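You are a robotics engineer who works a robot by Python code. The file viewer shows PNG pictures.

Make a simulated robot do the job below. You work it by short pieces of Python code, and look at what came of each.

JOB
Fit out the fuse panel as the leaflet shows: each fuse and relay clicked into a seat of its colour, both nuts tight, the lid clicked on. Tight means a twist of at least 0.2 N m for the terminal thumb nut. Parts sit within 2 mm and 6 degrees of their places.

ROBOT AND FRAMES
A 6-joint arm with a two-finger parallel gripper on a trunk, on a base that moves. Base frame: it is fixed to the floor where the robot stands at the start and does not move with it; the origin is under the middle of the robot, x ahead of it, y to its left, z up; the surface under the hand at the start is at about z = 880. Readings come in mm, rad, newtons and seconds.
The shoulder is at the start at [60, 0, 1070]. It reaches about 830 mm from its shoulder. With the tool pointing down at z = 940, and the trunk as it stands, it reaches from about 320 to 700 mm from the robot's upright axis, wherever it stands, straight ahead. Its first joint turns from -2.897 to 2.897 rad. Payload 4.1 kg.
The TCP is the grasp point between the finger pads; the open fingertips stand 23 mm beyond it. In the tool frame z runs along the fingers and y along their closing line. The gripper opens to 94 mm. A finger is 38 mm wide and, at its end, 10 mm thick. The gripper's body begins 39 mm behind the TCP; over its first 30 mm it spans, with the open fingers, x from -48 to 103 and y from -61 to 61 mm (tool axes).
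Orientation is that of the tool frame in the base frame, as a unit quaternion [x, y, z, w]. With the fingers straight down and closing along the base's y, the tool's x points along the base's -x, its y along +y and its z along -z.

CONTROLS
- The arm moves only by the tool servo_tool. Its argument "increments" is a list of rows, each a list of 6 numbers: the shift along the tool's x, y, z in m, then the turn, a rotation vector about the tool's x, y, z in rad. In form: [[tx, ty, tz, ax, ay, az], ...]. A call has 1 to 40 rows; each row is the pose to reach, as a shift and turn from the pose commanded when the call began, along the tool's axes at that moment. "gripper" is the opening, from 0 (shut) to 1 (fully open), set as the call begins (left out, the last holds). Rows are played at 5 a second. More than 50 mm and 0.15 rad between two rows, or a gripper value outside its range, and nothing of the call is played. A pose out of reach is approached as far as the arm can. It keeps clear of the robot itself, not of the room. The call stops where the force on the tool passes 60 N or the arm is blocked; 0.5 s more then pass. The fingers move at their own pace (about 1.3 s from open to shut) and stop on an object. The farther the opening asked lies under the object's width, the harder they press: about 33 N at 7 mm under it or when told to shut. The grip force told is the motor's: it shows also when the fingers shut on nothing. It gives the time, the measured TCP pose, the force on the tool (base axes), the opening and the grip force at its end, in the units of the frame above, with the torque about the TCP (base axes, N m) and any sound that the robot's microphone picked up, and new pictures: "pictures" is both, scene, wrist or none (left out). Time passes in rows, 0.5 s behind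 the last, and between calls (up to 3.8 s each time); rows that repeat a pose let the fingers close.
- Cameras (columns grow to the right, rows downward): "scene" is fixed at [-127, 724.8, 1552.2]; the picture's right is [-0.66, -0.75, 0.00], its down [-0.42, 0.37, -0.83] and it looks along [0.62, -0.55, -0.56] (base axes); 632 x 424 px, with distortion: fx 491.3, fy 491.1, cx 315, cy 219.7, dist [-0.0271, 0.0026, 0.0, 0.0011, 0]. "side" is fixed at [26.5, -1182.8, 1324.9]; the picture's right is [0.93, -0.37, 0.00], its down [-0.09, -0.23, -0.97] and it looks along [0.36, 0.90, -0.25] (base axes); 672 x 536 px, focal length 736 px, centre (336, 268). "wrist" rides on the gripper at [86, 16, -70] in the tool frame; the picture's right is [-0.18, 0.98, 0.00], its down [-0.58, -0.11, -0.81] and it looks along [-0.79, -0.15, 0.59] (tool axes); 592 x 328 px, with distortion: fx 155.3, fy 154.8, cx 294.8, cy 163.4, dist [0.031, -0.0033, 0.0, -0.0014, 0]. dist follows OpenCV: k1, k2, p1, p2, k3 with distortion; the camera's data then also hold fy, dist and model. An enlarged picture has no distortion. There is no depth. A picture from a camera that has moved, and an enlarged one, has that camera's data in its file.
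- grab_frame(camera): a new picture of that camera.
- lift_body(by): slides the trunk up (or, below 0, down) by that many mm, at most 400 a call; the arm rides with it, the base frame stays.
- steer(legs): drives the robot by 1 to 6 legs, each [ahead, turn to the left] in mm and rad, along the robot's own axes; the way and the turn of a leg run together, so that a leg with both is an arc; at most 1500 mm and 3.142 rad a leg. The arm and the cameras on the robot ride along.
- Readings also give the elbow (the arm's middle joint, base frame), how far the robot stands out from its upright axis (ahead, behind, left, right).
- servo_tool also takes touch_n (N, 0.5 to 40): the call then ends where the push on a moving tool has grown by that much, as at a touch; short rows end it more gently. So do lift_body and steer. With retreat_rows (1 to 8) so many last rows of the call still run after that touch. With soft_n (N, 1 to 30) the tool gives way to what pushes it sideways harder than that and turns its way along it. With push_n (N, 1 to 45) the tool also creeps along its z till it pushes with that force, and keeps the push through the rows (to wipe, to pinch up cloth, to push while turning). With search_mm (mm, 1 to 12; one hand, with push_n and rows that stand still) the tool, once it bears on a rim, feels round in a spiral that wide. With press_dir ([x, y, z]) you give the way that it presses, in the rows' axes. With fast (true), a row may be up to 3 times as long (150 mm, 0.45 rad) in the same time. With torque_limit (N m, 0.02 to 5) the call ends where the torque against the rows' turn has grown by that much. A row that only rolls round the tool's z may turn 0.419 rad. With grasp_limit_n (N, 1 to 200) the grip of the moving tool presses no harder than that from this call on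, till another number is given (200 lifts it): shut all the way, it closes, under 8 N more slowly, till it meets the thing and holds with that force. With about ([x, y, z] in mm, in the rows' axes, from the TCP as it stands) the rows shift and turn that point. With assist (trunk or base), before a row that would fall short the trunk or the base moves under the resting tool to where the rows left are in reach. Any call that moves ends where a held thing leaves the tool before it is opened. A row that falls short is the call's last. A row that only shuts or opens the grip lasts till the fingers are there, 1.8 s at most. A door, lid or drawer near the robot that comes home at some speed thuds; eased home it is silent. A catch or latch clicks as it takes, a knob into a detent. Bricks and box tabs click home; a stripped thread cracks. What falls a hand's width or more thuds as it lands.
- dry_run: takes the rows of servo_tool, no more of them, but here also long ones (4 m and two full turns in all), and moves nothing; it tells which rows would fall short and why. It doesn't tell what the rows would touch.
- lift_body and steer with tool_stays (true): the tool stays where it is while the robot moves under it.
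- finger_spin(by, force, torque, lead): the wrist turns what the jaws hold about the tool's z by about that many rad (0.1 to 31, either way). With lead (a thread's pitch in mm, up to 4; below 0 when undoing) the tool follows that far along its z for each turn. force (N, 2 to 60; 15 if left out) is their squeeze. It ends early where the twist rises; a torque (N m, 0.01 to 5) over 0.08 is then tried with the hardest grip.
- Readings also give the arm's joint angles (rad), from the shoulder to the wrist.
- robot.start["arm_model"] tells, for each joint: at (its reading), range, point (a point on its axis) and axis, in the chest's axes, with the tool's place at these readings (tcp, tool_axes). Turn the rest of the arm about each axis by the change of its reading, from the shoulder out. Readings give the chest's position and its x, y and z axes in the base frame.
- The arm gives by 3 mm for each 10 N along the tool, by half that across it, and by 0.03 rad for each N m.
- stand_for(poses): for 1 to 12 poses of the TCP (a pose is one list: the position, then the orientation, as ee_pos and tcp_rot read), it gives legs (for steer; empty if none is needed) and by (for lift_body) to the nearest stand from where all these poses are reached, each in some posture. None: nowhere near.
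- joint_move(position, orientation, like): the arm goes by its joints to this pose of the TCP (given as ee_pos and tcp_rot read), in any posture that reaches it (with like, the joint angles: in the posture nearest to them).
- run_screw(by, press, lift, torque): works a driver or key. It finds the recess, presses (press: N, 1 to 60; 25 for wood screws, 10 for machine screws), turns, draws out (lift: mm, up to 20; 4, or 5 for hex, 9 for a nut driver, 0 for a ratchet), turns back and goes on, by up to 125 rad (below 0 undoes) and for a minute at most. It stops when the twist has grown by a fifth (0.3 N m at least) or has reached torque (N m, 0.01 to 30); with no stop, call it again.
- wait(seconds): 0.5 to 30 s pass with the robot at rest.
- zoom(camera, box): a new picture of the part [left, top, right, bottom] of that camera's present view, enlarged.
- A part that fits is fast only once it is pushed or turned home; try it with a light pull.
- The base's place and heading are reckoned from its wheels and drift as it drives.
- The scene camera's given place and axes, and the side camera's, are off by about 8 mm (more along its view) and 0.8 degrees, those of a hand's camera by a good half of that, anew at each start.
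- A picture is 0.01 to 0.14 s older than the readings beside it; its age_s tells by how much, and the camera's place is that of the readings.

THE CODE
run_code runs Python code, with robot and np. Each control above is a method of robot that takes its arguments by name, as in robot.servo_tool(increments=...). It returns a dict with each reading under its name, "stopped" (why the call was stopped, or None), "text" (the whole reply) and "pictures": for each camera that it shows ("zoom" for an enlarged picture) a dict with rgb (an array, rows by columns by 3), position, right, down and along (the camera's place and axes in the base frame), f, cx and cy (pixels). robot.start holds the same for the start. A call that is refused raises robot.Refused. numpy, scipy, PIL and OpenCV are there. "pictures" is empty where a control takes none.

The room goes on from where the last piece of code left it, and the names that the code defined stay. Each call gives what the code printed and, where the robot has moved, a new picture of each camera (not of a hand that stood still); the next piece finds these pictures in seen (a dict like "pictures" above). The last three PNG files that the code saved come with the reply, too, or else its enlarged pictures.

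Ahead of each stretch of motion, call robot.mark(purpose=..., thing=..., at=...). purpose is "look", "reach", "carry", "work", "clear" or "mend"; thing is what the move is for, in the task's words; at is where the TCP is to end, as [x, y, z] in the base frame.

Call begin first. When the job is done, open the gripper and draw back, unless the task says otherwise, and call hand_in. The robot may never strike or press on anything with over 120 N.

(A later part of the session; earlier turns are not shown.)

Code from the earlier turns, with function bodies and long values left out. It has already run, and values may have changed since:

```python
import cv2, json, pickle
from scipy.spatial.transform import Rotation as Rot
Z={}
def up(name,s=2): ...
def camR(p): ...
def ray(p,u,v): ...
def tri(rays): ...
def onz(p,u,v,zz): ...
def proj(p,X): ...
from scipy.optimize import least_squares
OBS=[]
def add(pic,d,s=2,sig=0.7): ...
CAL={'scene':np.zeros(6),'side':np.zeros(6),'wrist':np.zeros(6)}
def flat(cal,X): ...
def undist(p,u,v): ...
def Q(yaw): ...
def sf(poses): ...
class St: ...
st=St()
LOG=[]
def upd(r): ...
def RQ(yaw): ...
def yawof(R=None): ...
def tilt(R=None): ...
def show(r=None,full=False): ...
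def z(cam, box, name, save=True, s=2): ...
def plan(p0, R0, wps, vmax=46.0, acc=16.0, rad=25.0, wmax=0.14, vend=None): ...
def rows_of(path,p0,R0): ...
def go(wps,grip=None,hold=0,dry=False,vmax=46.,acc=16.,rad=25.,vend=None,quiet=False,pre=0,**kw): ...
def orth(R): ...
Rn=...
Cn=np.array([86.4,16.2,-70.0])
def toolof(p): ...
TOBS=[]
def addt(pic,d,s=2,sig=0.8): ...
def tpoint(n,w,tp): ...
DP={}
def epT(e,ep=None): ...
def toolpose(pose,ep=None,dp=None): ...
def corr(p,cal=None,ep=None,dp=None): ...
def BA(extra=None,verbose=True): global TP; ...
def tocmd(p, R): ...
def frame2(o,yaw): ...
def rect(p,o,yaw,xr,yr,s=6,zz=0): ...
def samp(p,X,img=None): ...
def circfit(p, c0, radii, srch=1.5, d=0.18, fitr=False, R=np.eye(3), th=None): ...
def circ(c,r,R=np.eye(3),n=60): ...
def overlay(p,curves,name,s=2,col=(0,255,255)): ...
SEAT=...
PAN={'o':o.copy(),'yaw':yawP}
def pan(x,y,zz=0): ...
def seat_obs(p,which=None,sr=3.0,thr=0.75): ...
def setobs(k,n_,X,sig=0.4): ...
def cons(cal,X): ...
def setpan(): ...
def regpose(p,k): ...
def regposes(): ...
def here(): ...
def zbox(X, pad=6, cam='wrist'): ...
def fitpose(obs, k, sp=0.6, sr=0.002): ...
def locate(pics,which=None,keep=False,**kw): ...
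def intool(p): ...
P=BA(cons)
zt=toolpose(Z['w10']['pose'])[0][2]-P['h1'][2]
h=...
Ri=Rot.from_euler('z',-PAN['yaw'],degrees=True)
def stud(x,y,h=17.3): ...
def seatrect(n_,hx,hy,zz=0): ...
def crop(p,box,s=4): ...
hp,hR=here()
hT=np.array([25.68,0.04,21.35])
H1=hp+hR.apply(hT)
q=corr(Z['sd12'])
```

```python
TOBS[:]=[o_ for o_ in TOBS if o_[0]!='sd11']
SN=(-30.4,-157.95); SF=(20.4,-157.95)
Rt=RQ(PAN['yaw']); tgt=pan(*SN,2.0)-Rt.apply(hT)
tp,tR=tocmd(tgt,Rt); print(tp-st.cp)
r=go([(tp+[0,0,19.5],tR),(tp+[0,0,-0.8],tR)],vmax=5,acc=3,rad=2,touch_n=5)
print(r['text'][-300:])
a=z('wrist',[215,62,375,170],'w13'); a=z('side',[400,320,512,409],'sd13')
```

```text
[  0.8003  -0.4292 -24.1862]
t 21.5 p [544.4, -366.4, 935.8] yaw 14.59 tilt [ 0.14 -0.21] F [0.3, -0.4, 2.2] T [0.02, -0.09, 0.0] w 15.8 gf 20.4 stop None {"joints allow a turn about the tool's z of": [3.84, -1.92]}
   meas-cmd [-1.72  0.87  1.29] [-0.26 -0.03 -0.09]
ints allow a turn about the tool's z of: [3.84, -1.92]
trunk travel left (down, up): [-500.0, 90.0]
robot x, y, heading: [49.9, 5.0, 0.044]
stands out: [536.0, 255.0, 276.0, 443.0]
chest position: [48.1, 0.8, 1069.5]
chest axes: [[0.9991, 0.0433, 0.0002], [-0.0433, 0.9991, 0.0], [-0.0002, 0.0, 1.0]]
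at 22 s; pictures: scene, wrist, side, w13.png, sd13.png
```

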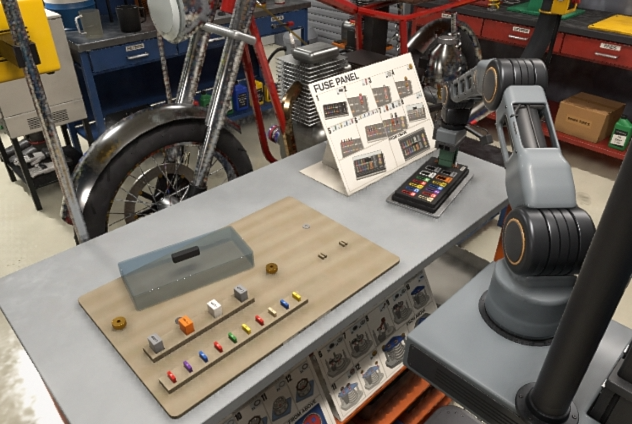

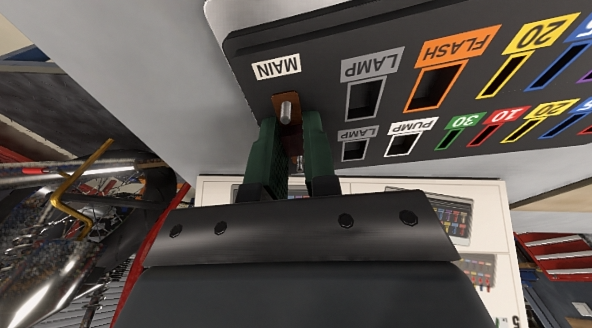

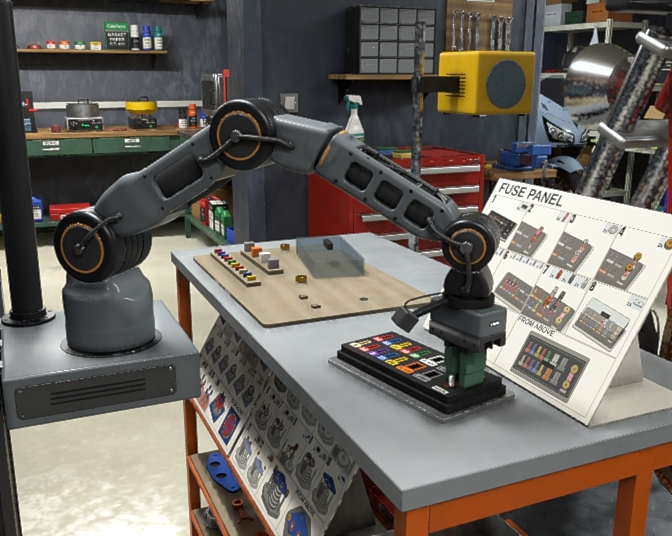

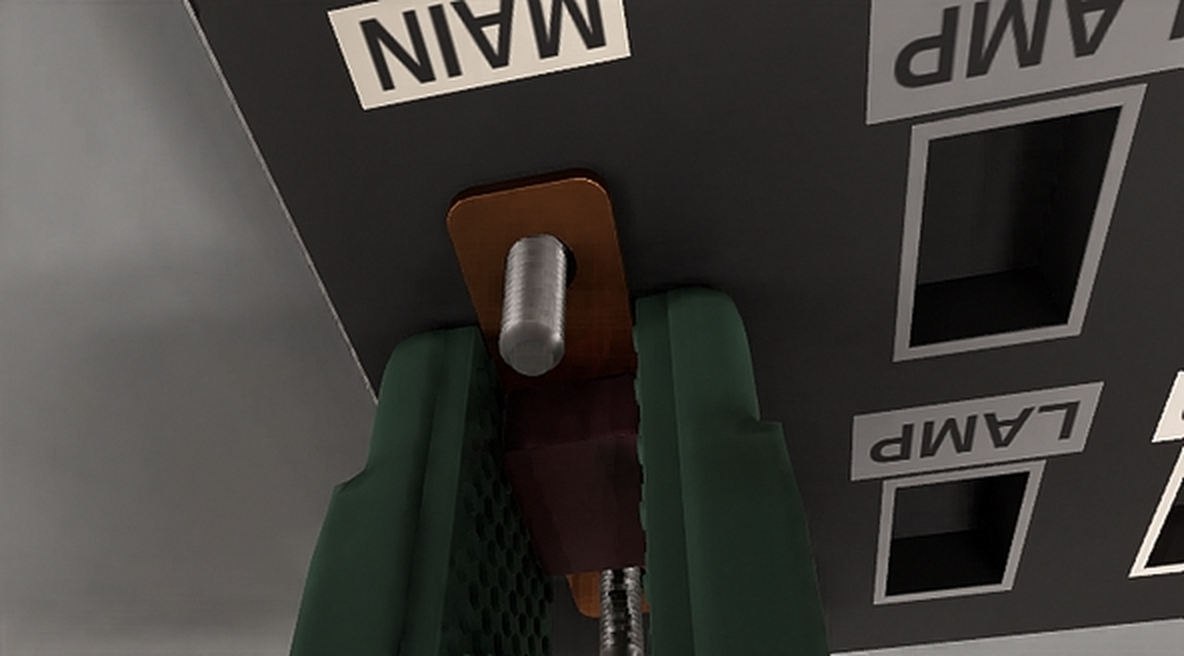

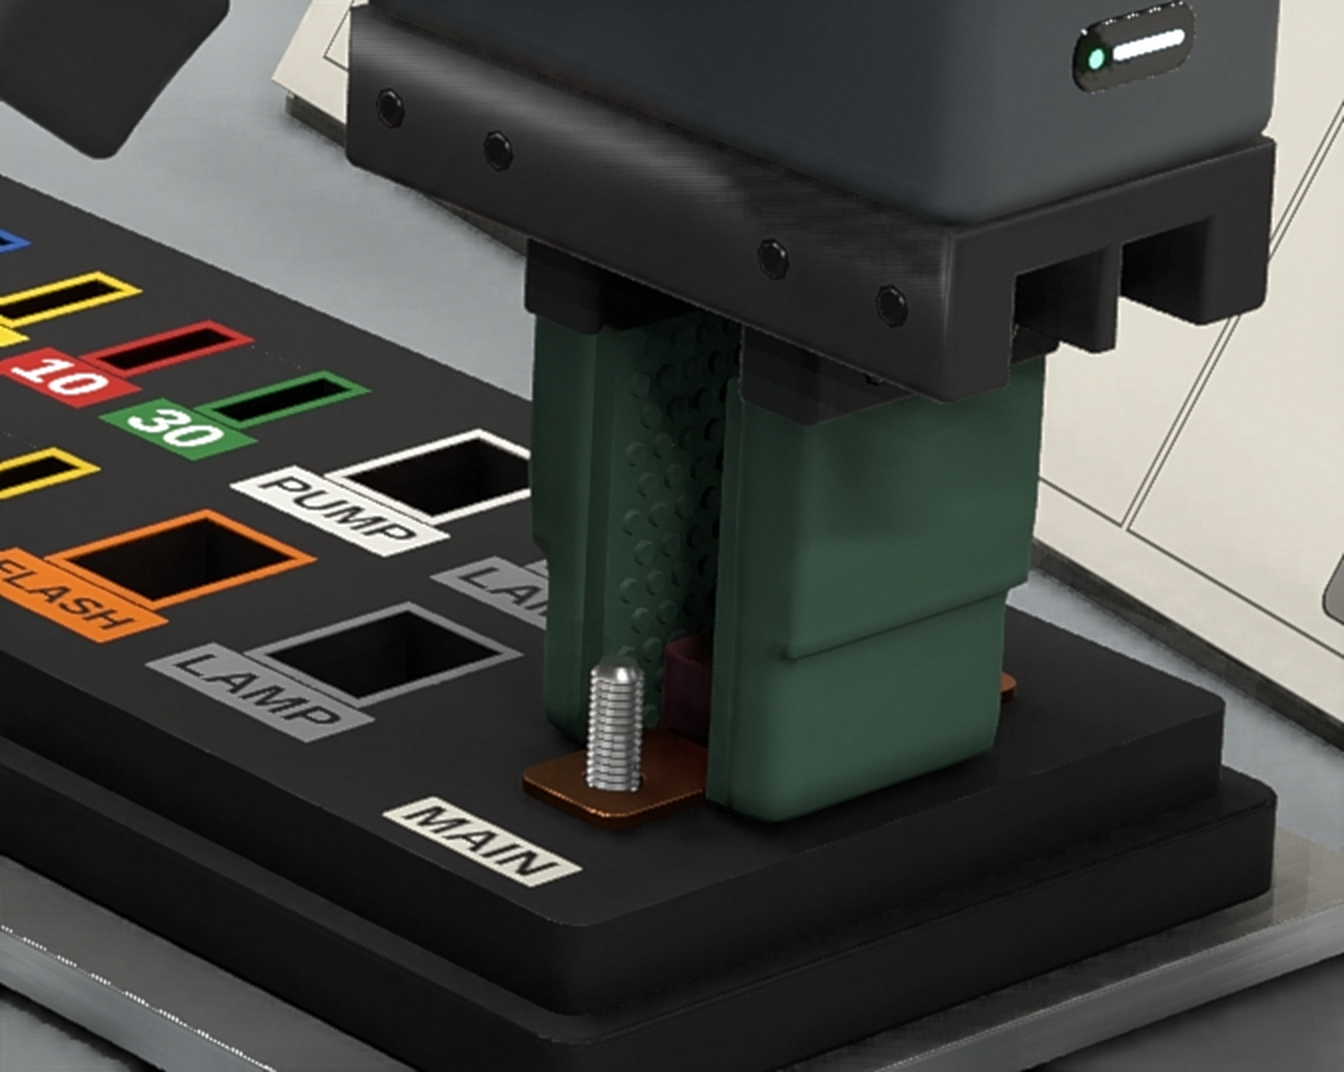

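```python
a=z('wrist',[325,30,520,165],'w13a',save=False); a=z('wrist',[420,10,592,160],'w13b',save=False); locate(['w13a','w13b'],keep=True)
print('tool above panel',here()[0][2]-PAN['o'][2])
addt('sd13',dict(s3=(390,106),s2=(498,149),s1=(773,258),s0=(891,304),led=(1097,58)),sig=1.5)
robot.mark(purpose='clear',thing='main strip fuse',at=[545,-367,975])
r=go([(st.cp+[0,0,0.6],st.cR)],grip=27)
zb=P['wA'][2]-1.6; W=P['wA']
robot.mark(purpose='reach',thing='first washer',at=[float(W[0]),float(W[1]),float(zb+23)])
Rw=RQ(PAN['yaw'])
r=go([(st.cp+[0,0,40],st.cR),([565,-60,975],Rw),([W[0],W[1],968],Rw),([W[0],W[1],zb+23+13],Rw)],rad=25,vend=7,hold=1)
a=z('wrist',[215,62,375,170],'w14')
q=corr(a); cw,_,s_=circfit(q,W,[3.4,9.0],srch=3); print(cw,s_,here()[0])
overlay(q,[circ(cw,3.4),circ(cw,9)],'w14')
```

```text
seats ['F3', 'F4', 'N4', 'RF0', 'RF1', 'RN0', 'RN1', 'F1', 'F2', 'F3', 'F4', 'N4', 'RF0', 'RN0', 'RN1'] dpose [ 1.12 -0.14 -0.14  0.2   0.71 -0.71] rms 0.15
tool above panel 23.448819820500717
t 22.3 p [544.5, -366.7, 935.4] yaw 14.59 tilt [ 0.14 -0.21] F [0.4, -1.2, 2.0] T [0.05, 0.01, -0.01] w 26.7 gf 0.1 stop None {"joints allow a turn about the tool's z of": [3.84, -1.92]}
   meas-cmd [-1.62  0.57  0.29] [-0.26 -0.03 -0.09]
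t 26.1 p [600.5, 105.9, 923.6] yaw 14.01 tilt [-0.07 -0.36] F [1.0, 0.2, 0.0] T [0.01, 0.03, 0.0] w 26.6 gf 0.0 stop None {"joints allow a turn about the tool's z of": [2.967, -2.967]}
   meas-cmd [ 0.65  0.94 -1.67] [-0.36  0.07 -0.33]
[599.6257 104.5827 890.8686] 10.193469078648178 [600.7448 106.384  924.2992]
at 26 s; pictures: scene, wrist, side, w14.png
```

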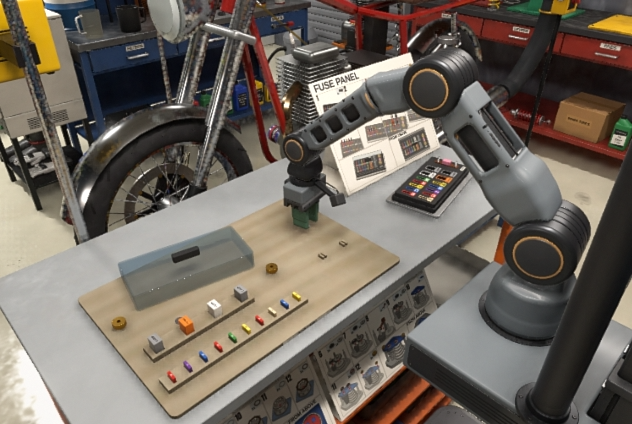

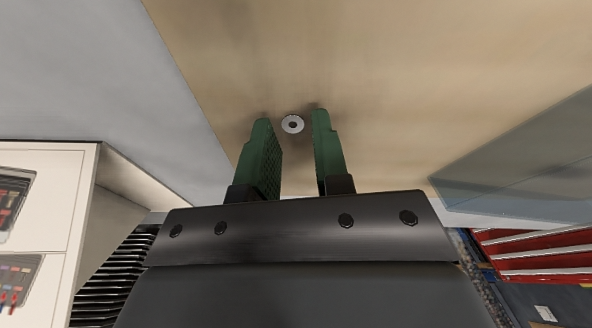

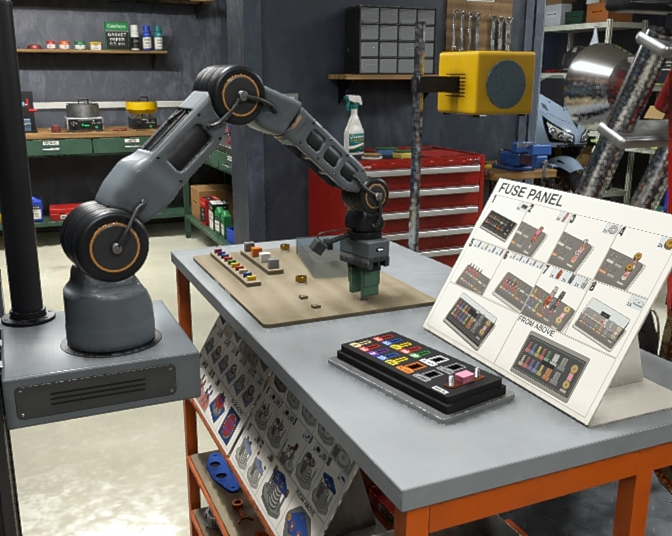

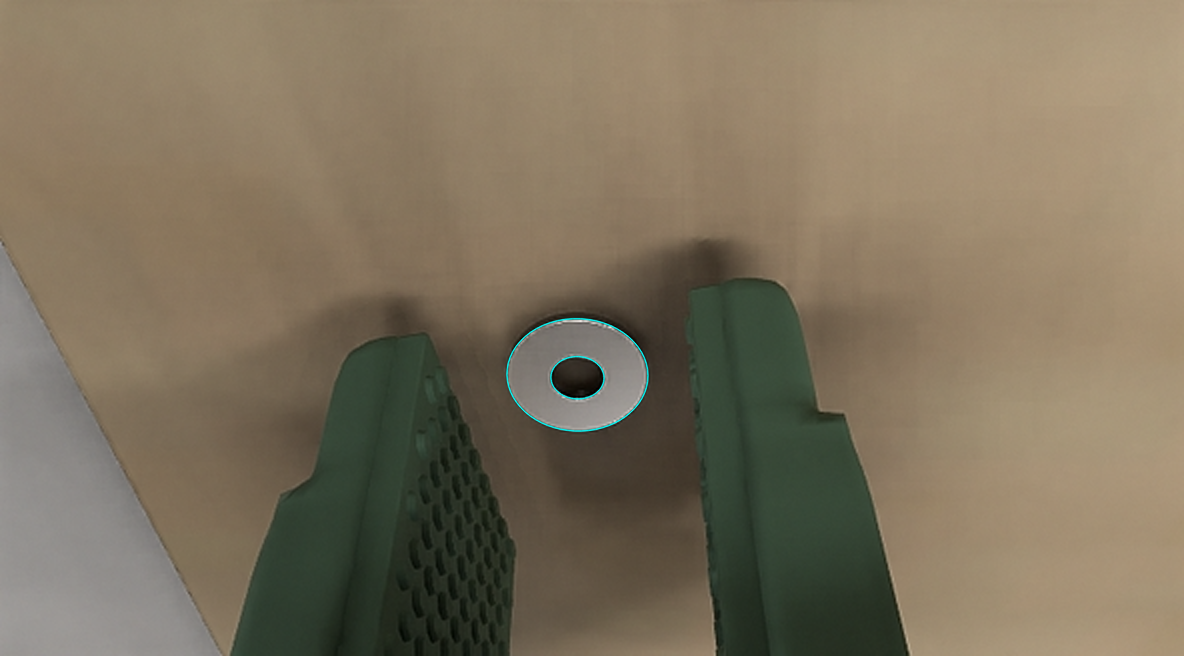

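```python
setobs('w14','wA',cw)
tp,tR=tocmd([cw[0],cw[1],zb+23],Rw)
r=go([(tp+[0,0,7],tR),(tp+[0,0,-0.5],tR)],vmax=4,acc=2.5,rad=2,hold=1)
print(here()[0])
a=z('wrist',[240,90,350,150],'w15')
```

```text
t 27.3 p [600.0, 103.9, 911.8] yaw 14.59 tilt [-0.03  0.23] F [0.1, -0.5, 0.2] T [-0.01, -0.03, 0.01] w 27.0 gf 0.7 stop None {"joints allow a turn about the tool's z of": [2.967, -2.967]}
   meas-cmd [ 1.27  0.74 -0.94] [-0.07  0.09 -0.09]
[599.6676 104.3452 912.0309]
at 27 s; pictures: scene, wrist, side, w15.png
```

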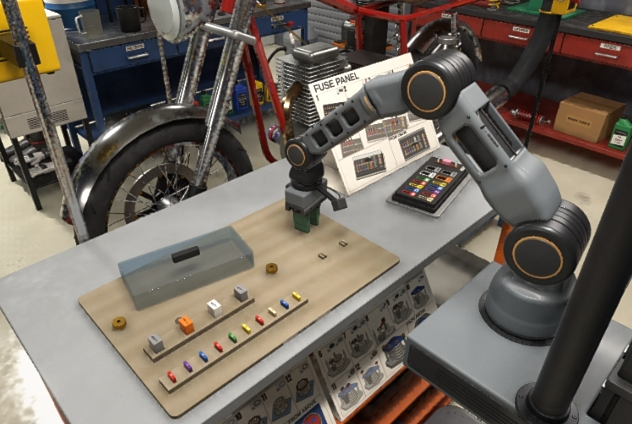

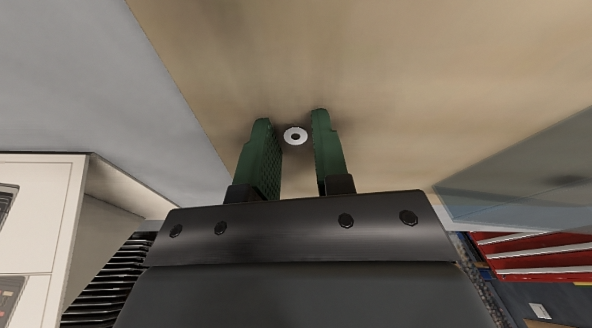

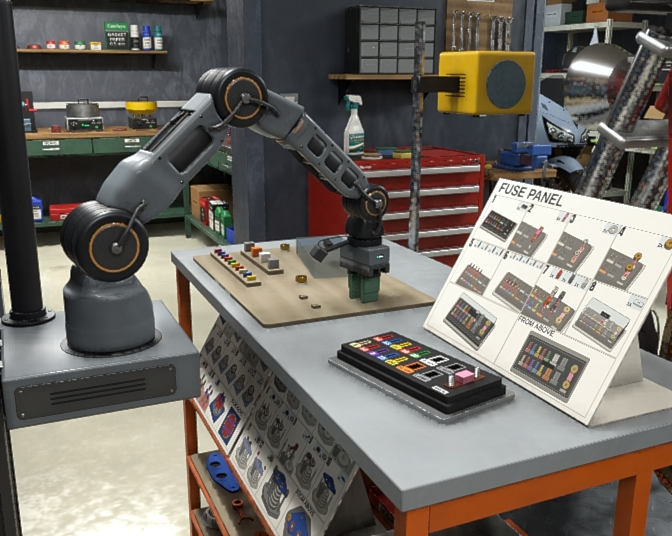

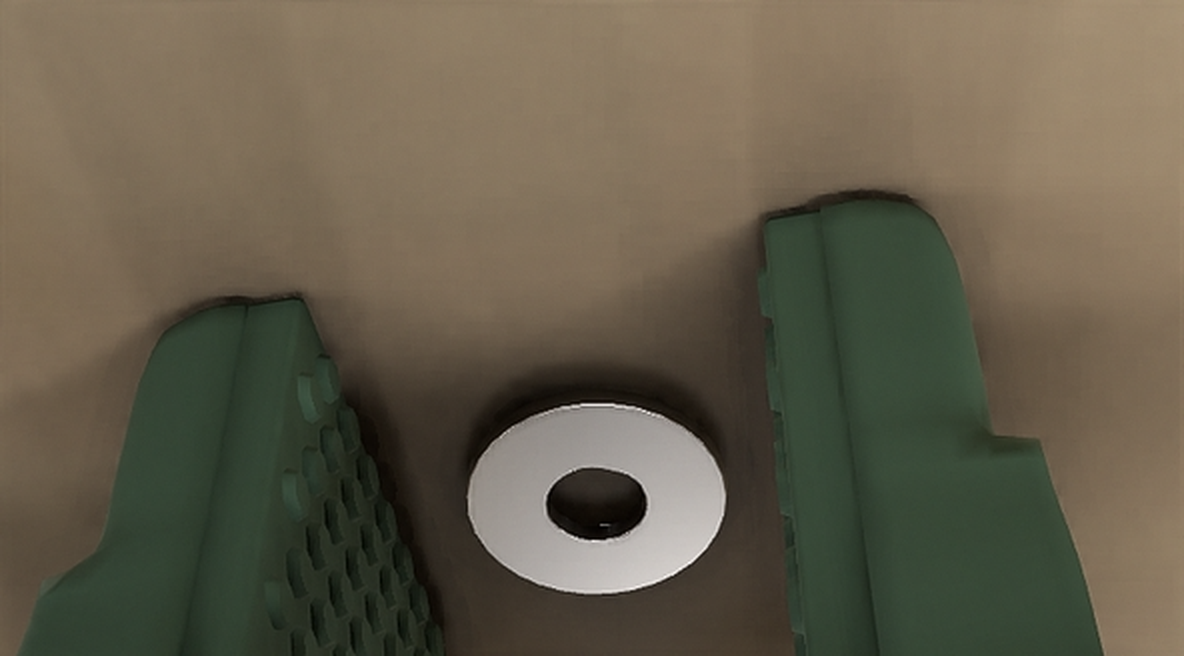

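```python
r=go([(st.cp+[0,0,-0.5],st.cR)],grip=0,grasp_limit_n=12,hold=5)
a=z('wrist',[240,90,350,150],'w16')
zt=here()[0][2]-P['wA'][2]; q=intool(a); h=circfit(q,[0,0,zt],[3.4,9],srch=2,fitr=True); print(zt,h)
```

```text
t 29.7 p [599.8, 104.0, 911.7] yaw 14.59 tilt [0. 0.] F [0.5, 0.0, 3.1] T [0.0, 0.06, -0.04] w 17.0 gf 9.4 stop None {'mean force': [0.16, -0.4, 2.86], "joints allow a turn about the tool's z of": [2.967, -2.967]}
   meas-cmd [ 1.07  0.84 -0.54] [-0.3   0.06 -0.09]
21.624551718482053 (array([-0.4297,  0.041 , 21.6246]), [np.float64(3.433864049705558), np.float64(8.93814631237461)], np.float64(12.175724516211442))
at 30 s; pictures: scene, wrist, side, w16.png
```

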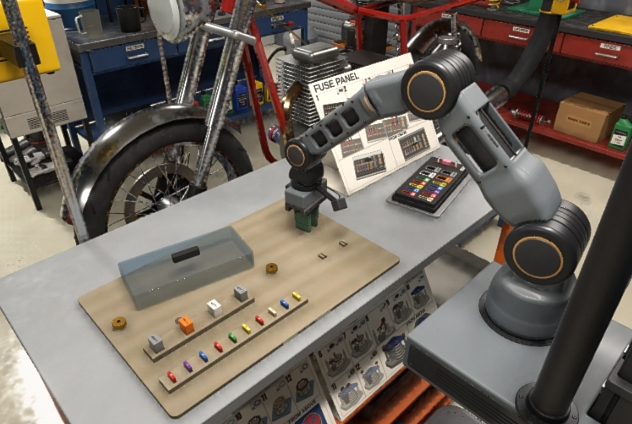

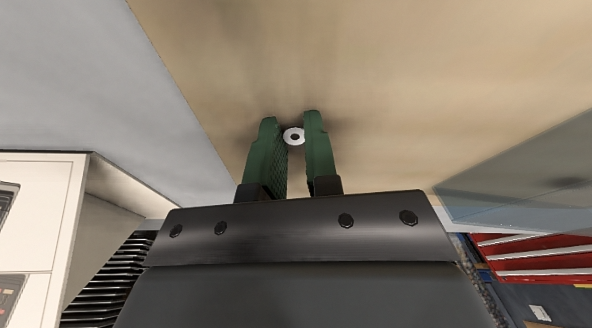

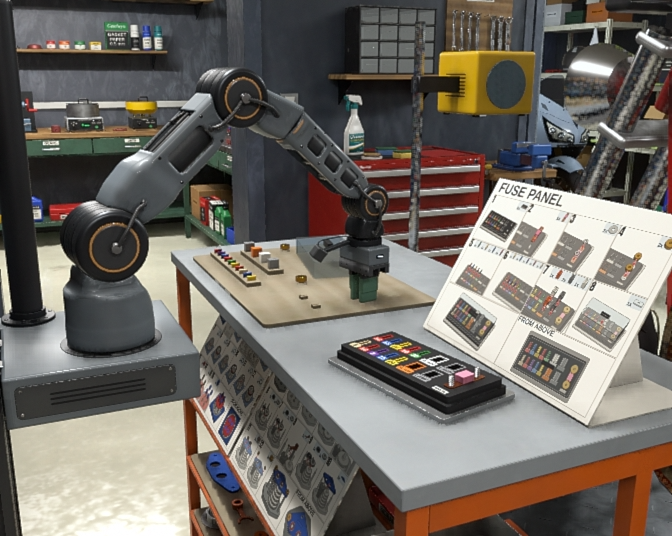

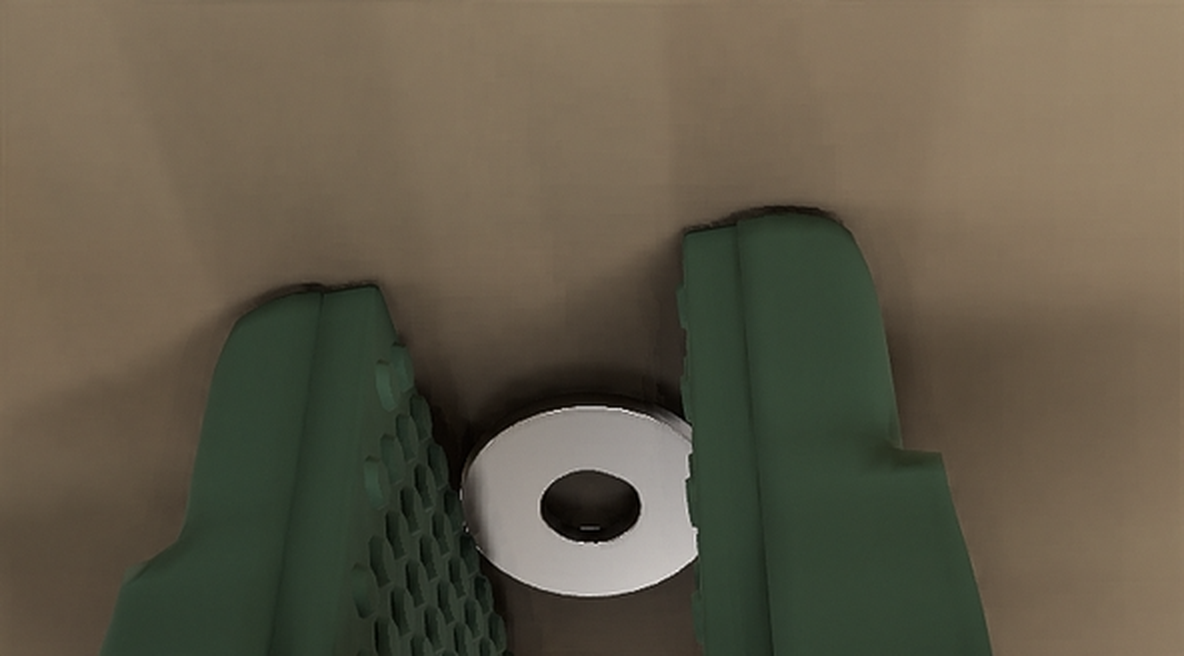

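```python
wT=h[0].copy()
T=pan(*SF,17+5+1.6)-Rw.apply(wT)
robot.mark(purpose='carry',thing='first washer',at=[float(T[0]),float(T[1]),940.])
r=go([(st.cp+[0,0,56],st.cR),([570,-90,970],Rw),([T[0],T[1],970],Rw),(T,Rw)],rad=25,vend=6,vmax=36,acc=9,hold=2)
a=z('wrist',[325,20,520,150],'w17a',save=False); a=z('wrist',[420,0,592,140],'w17b',save=False); locate(['w17a','w17b'],keep=True)
a=z('wrist',[235,80,355,146],'w17'); q=intool(a); h=circfit(q,wT,[3.4,9],srch=2,fitr=True); print(h)
hp,hR=here(); H1=hp+hR.apply(h[0]); print('in panel frame',Ri.apply(H1-PAN['o']),yawof(hR),tilt(hR))
overlay(corr(a),stud(*SF,17)+[circ(H1,3.4),circ(H1,9)],'w17')
a=z('side',[420,320,532,409],'sd17')
```

```text
t 34.2 p [569.6, -360.8, 958.7] yaw 14.36 tilt [-0.09 -0.24] F [-0.3, 0.0, -0.4] T [0.02, -0.02, 0.01] w 16.9 gf 9.5 stop None {'mean force': [0.03, 0.07, 0.01], "joints allow a turn about the tool's z of": [3.84, -2.094]}
   meas-cmd [0.5  0.03 1.16] [-0.24  0.09  0.02]
seats ['F3', 'F4', 'RF0', 'RF1', 'F2', 'F3', 'F4', 'RF0'] dpose [-0.54  0.77 -0.15 -0.39  0.05  0.64] rms 0.15
(array([-0.4932,  0.0594, 21.6246]), [np.float64(3.4223958926602274), np.float64(8.886118636915317)], np.float64(6.613867473127808))
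in panel frame [  19.992  -157.3448   24.4017] 14.370847596609828 [-0.0744 -0.2163]
at 34 s; pictures: scene, wrist, side, w17.png, sd17.png
```

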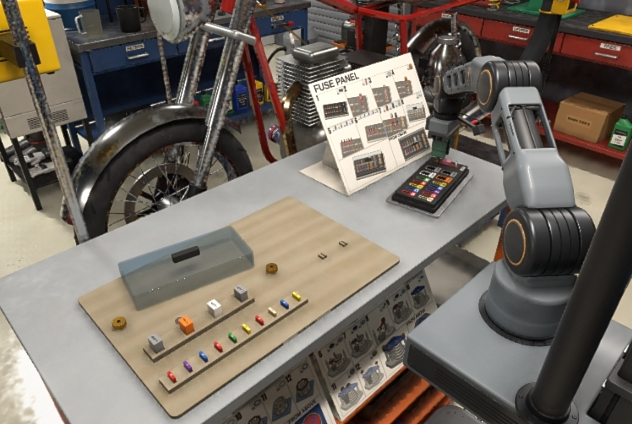

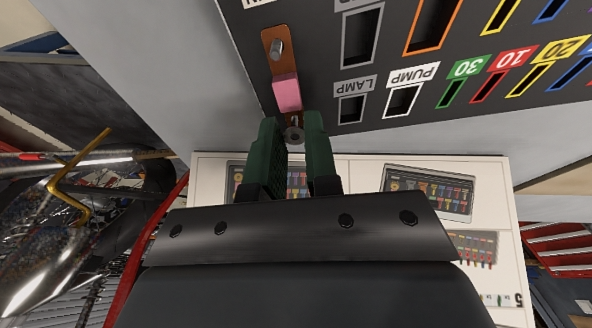

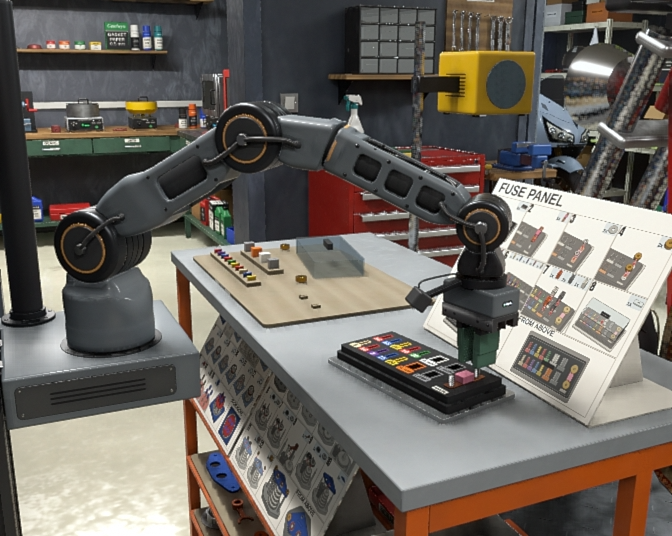

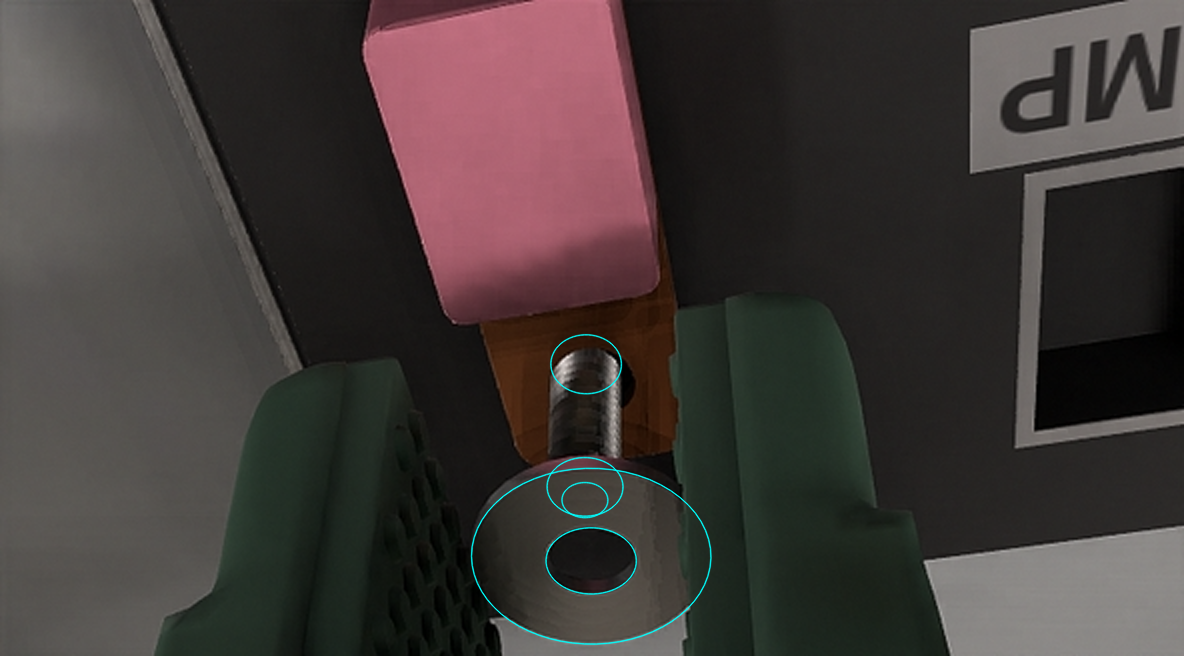

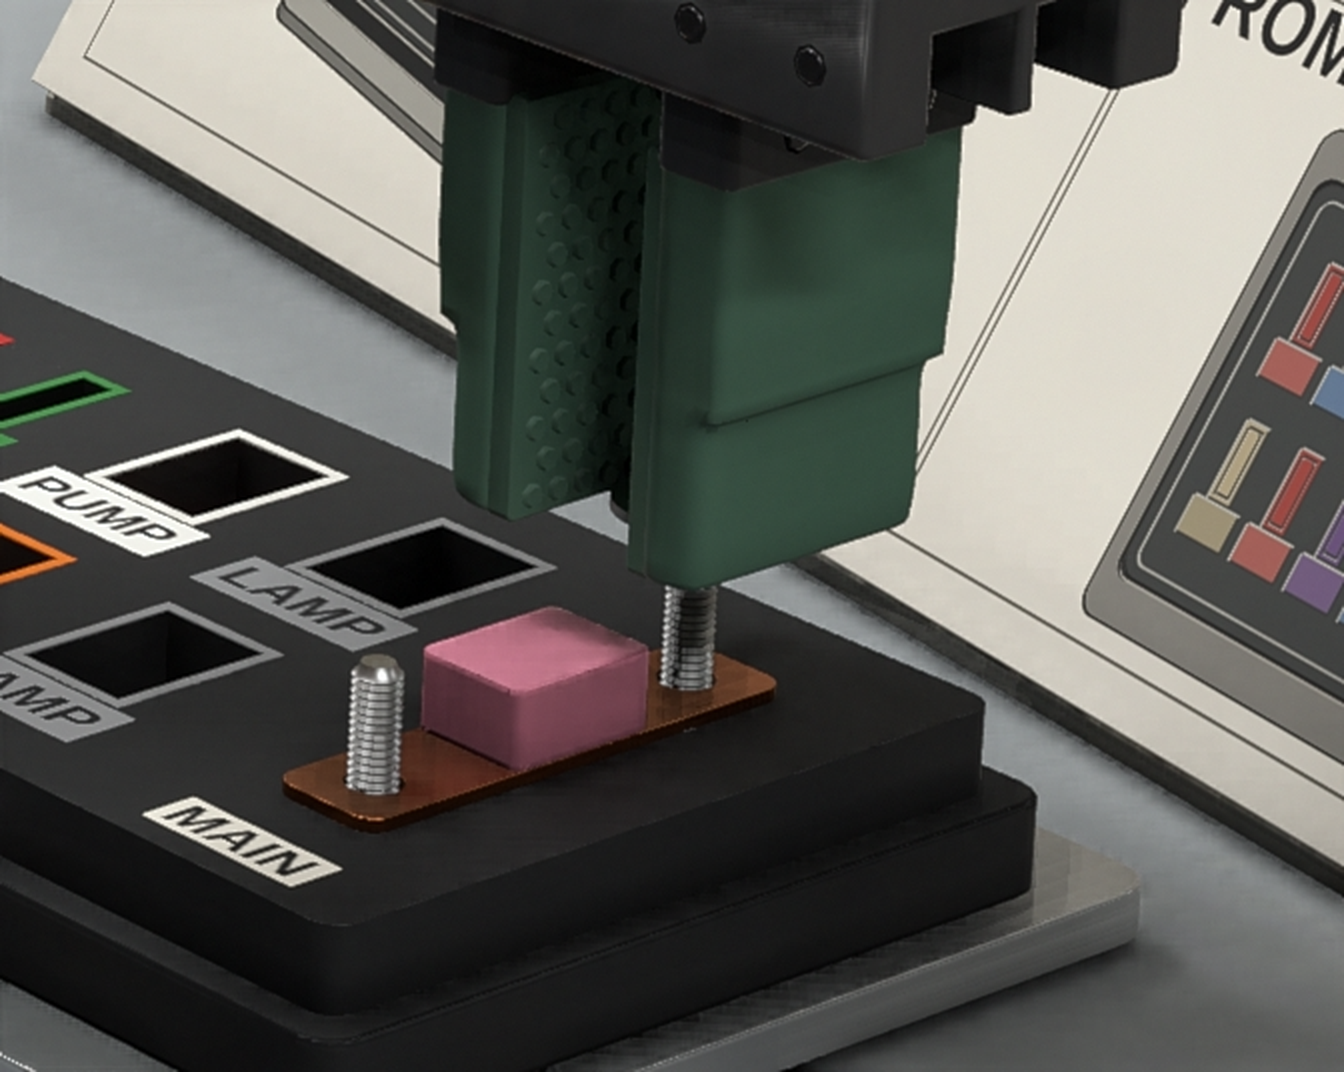

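```python
wT=h[0].copy()
def zloc(tag,which=None,keep=False,boxes=([325,20,520,150],[420,0,592,140]),**kw):
    nm=[]
    for i,b in enumerate(boxes): z('wrist',b,tag+'abcd'[i],save=False); nm.append(tag+'abcd'[i])
    return locate(nm,which,keep,**kw)
def inpan(X): return Rot.from_euler('z',-PAN['yaw'],degrees=True).apply(np.array(X)-PAN['o'])
tp,tR=tocmd(pan(*SF,17+0.5+1.6)-Rw.apply(wT),Rw); print(tp-st.cp)
r=go([(tp,tR)],vmax=3,acc=2.5)
zloc('w18'); hp,hR=here(); H1=hp+hR.apply(wT); print('in panel frame',inpan(H1),yawof(hR),tilt(hR))
e=pan(*SF,0)-H1
if np.linalg.norm(e[:2])<0.75:
    tp,tR=tocmd(pan(*SF,2+1.6+0.3)-Rw.apply(wT),Rw); print(tp-st.cp)
    r=go([(tp,st.cR)],vmax=3,acc=2.5,touch_n=2.5)
    zloc('w19'); hp,hR=here(); H1=hp+hR.apply(wT); print('in panel frame',inpan(H1),yawof(hR),tilt(hR))
a=z('wrist',[235,80,355,146],'w19'); a=z('side',[420,320,532,409],'sd19')
```

```text
[ 0.5169 -0.5666 -5.3028]
t 35.1 p [569.2, -360.7, 952.0] yaw 14.36 tilt [-0.09 -0.24] F [0.2, 0.0, 0.0] T [0.0, 0.01, 0.01] w 16.9 gf 9.8 stop None {"joints allow a turn about the tool's z of": [3.84, -2.094]}
   meas-cmd [-0.42  0.7  -0.24] [-0.46  0.16  0.05]
seats ['F3', 'F4', 'RF0', 'RF1', 'F2', 'F3', 'F4', 'RF0'] dpose [ 0.03  0.3  -0.57 -0.68 -0.19 -0.2 ] rms 0.15
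in panel frame [  20.2415 -157.2145   18.1079] 14.349000215766855 [-0.0353 -0.2486]
at 35 s; pictures: scene, wrist, side, w19.png, sd19.png
```

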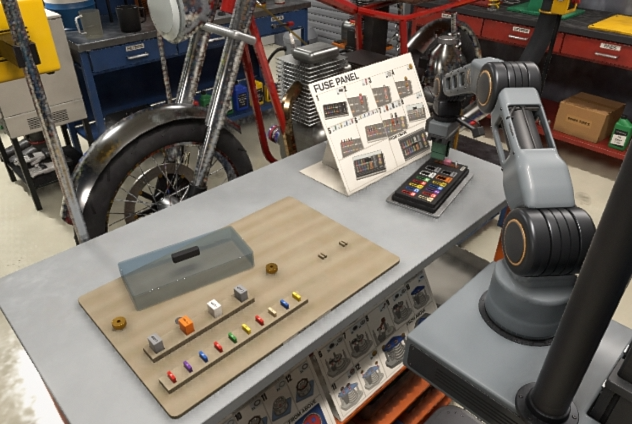

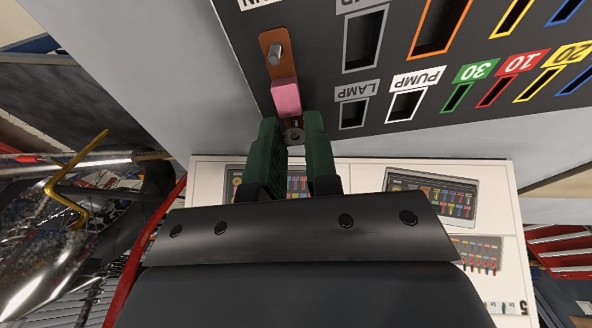

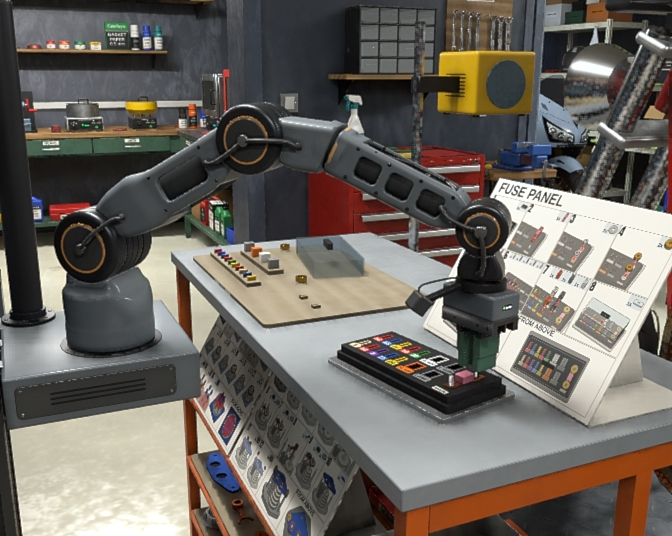

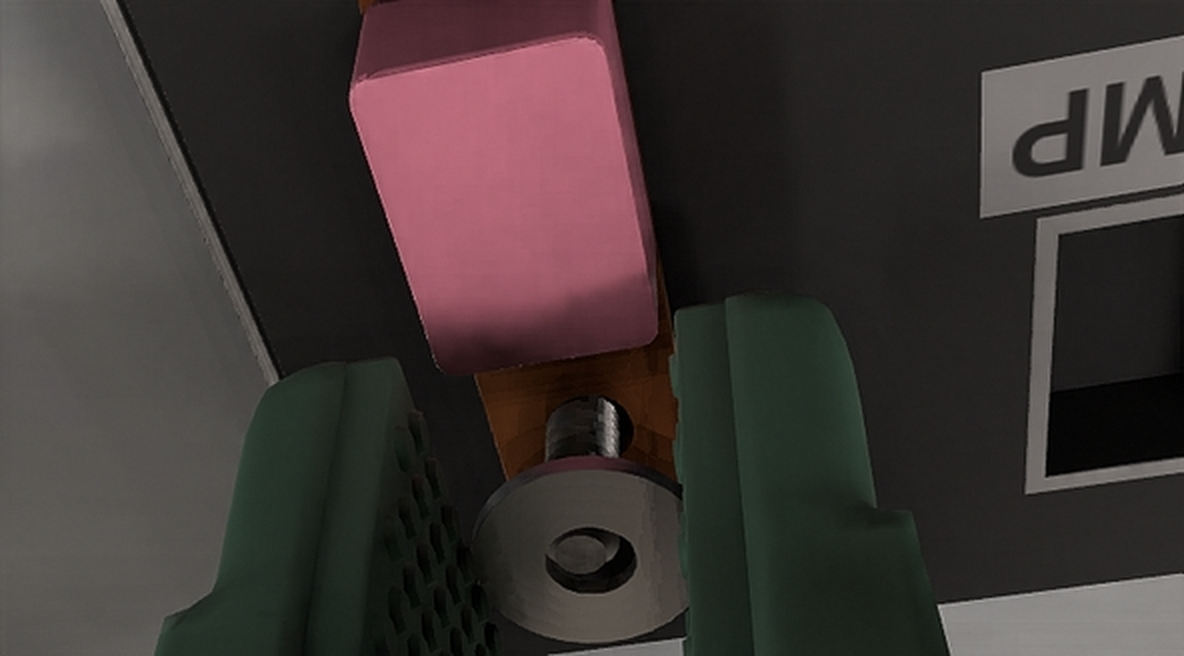

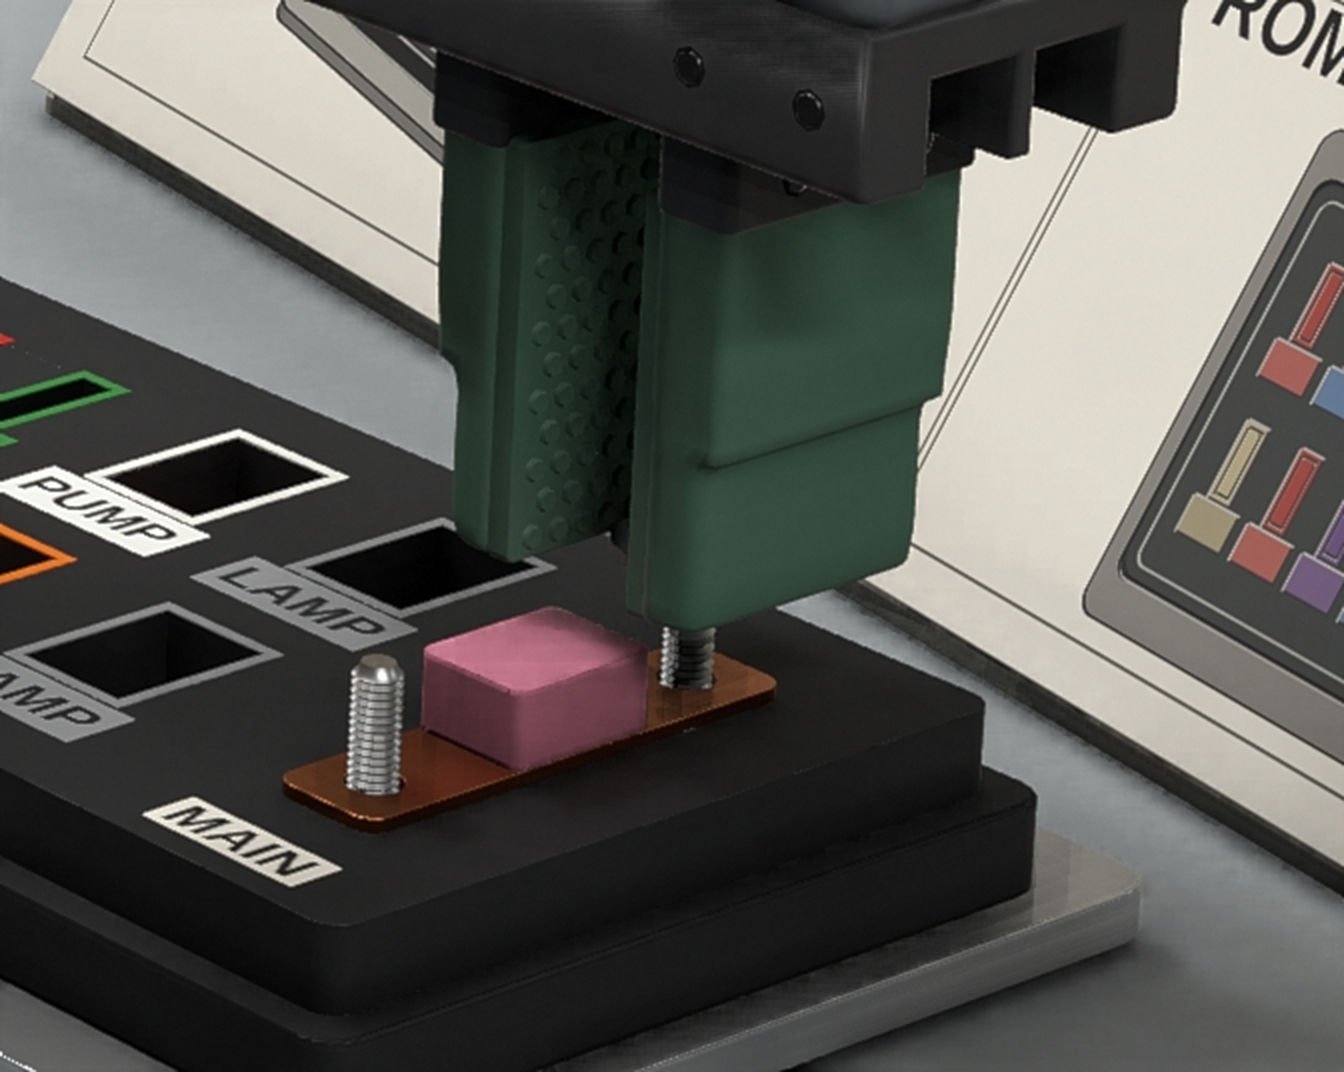

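```python
def shift(dv): return st.cp+Rot.from_matrix(epT(st.epoch)[0]).inv().apply(np.array(dv,float))
e=pan(*SF,2+1.6+0.5)-H1; print(e)
r=go([(shift([e[0],e[1],-1.5]),st.cR),(shift(e),st.cR)],vmax=3,acc=1.5,rad=1,touch_n=2.5)
zloc('w19'); hp,hR=here(); H1=hp+hR.apply(wT); print('in panel frame',inpan(H1),yawof(hR),tilt(hR))
a=z('wrist',[235,80,355,146],'w19'); a=z('side',[420,320,532,409],'sd19')
```

```text
[  0.3357  -0.6733 -14.0079]
t 36.6 p [570.3, -361.6, 946.6] yaw 14.36 tilt [-0.09 -0.24] F [-0.1, 0.2, 0.0] T [0.01, -0.02, 0.03] w 16.9 gf 9.7 stop stopped in row 5: the force on the tool changed by as much as was asked; the commanded pose now lies on the row's line, as far along as the tool got {"joints allow a turn about the tool's z of": [3.84, -2.094], 'stopped in row 5': "the force on the tool changed by as much as was asked; the commanded pose now lies on the row's line, as far along as the tool got"}
   meas-cmd [0. 0. 0.] [0. 0. 0.]
seats ['F3', 'F4', 'RF0', 'RF1', 'F2', 'F3', 'F4', 'RF0'] dpose [-0.26  0.27  0.1   0.59  0.21 -0.16] rms 0.14
in panel frame [  20.9012 -158.2791   12.9277] 14.381158374259277 [-0.0212 -0.2136]
at 37 s; pictures: scene, wrist, side, w19.png, sd19.png
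```

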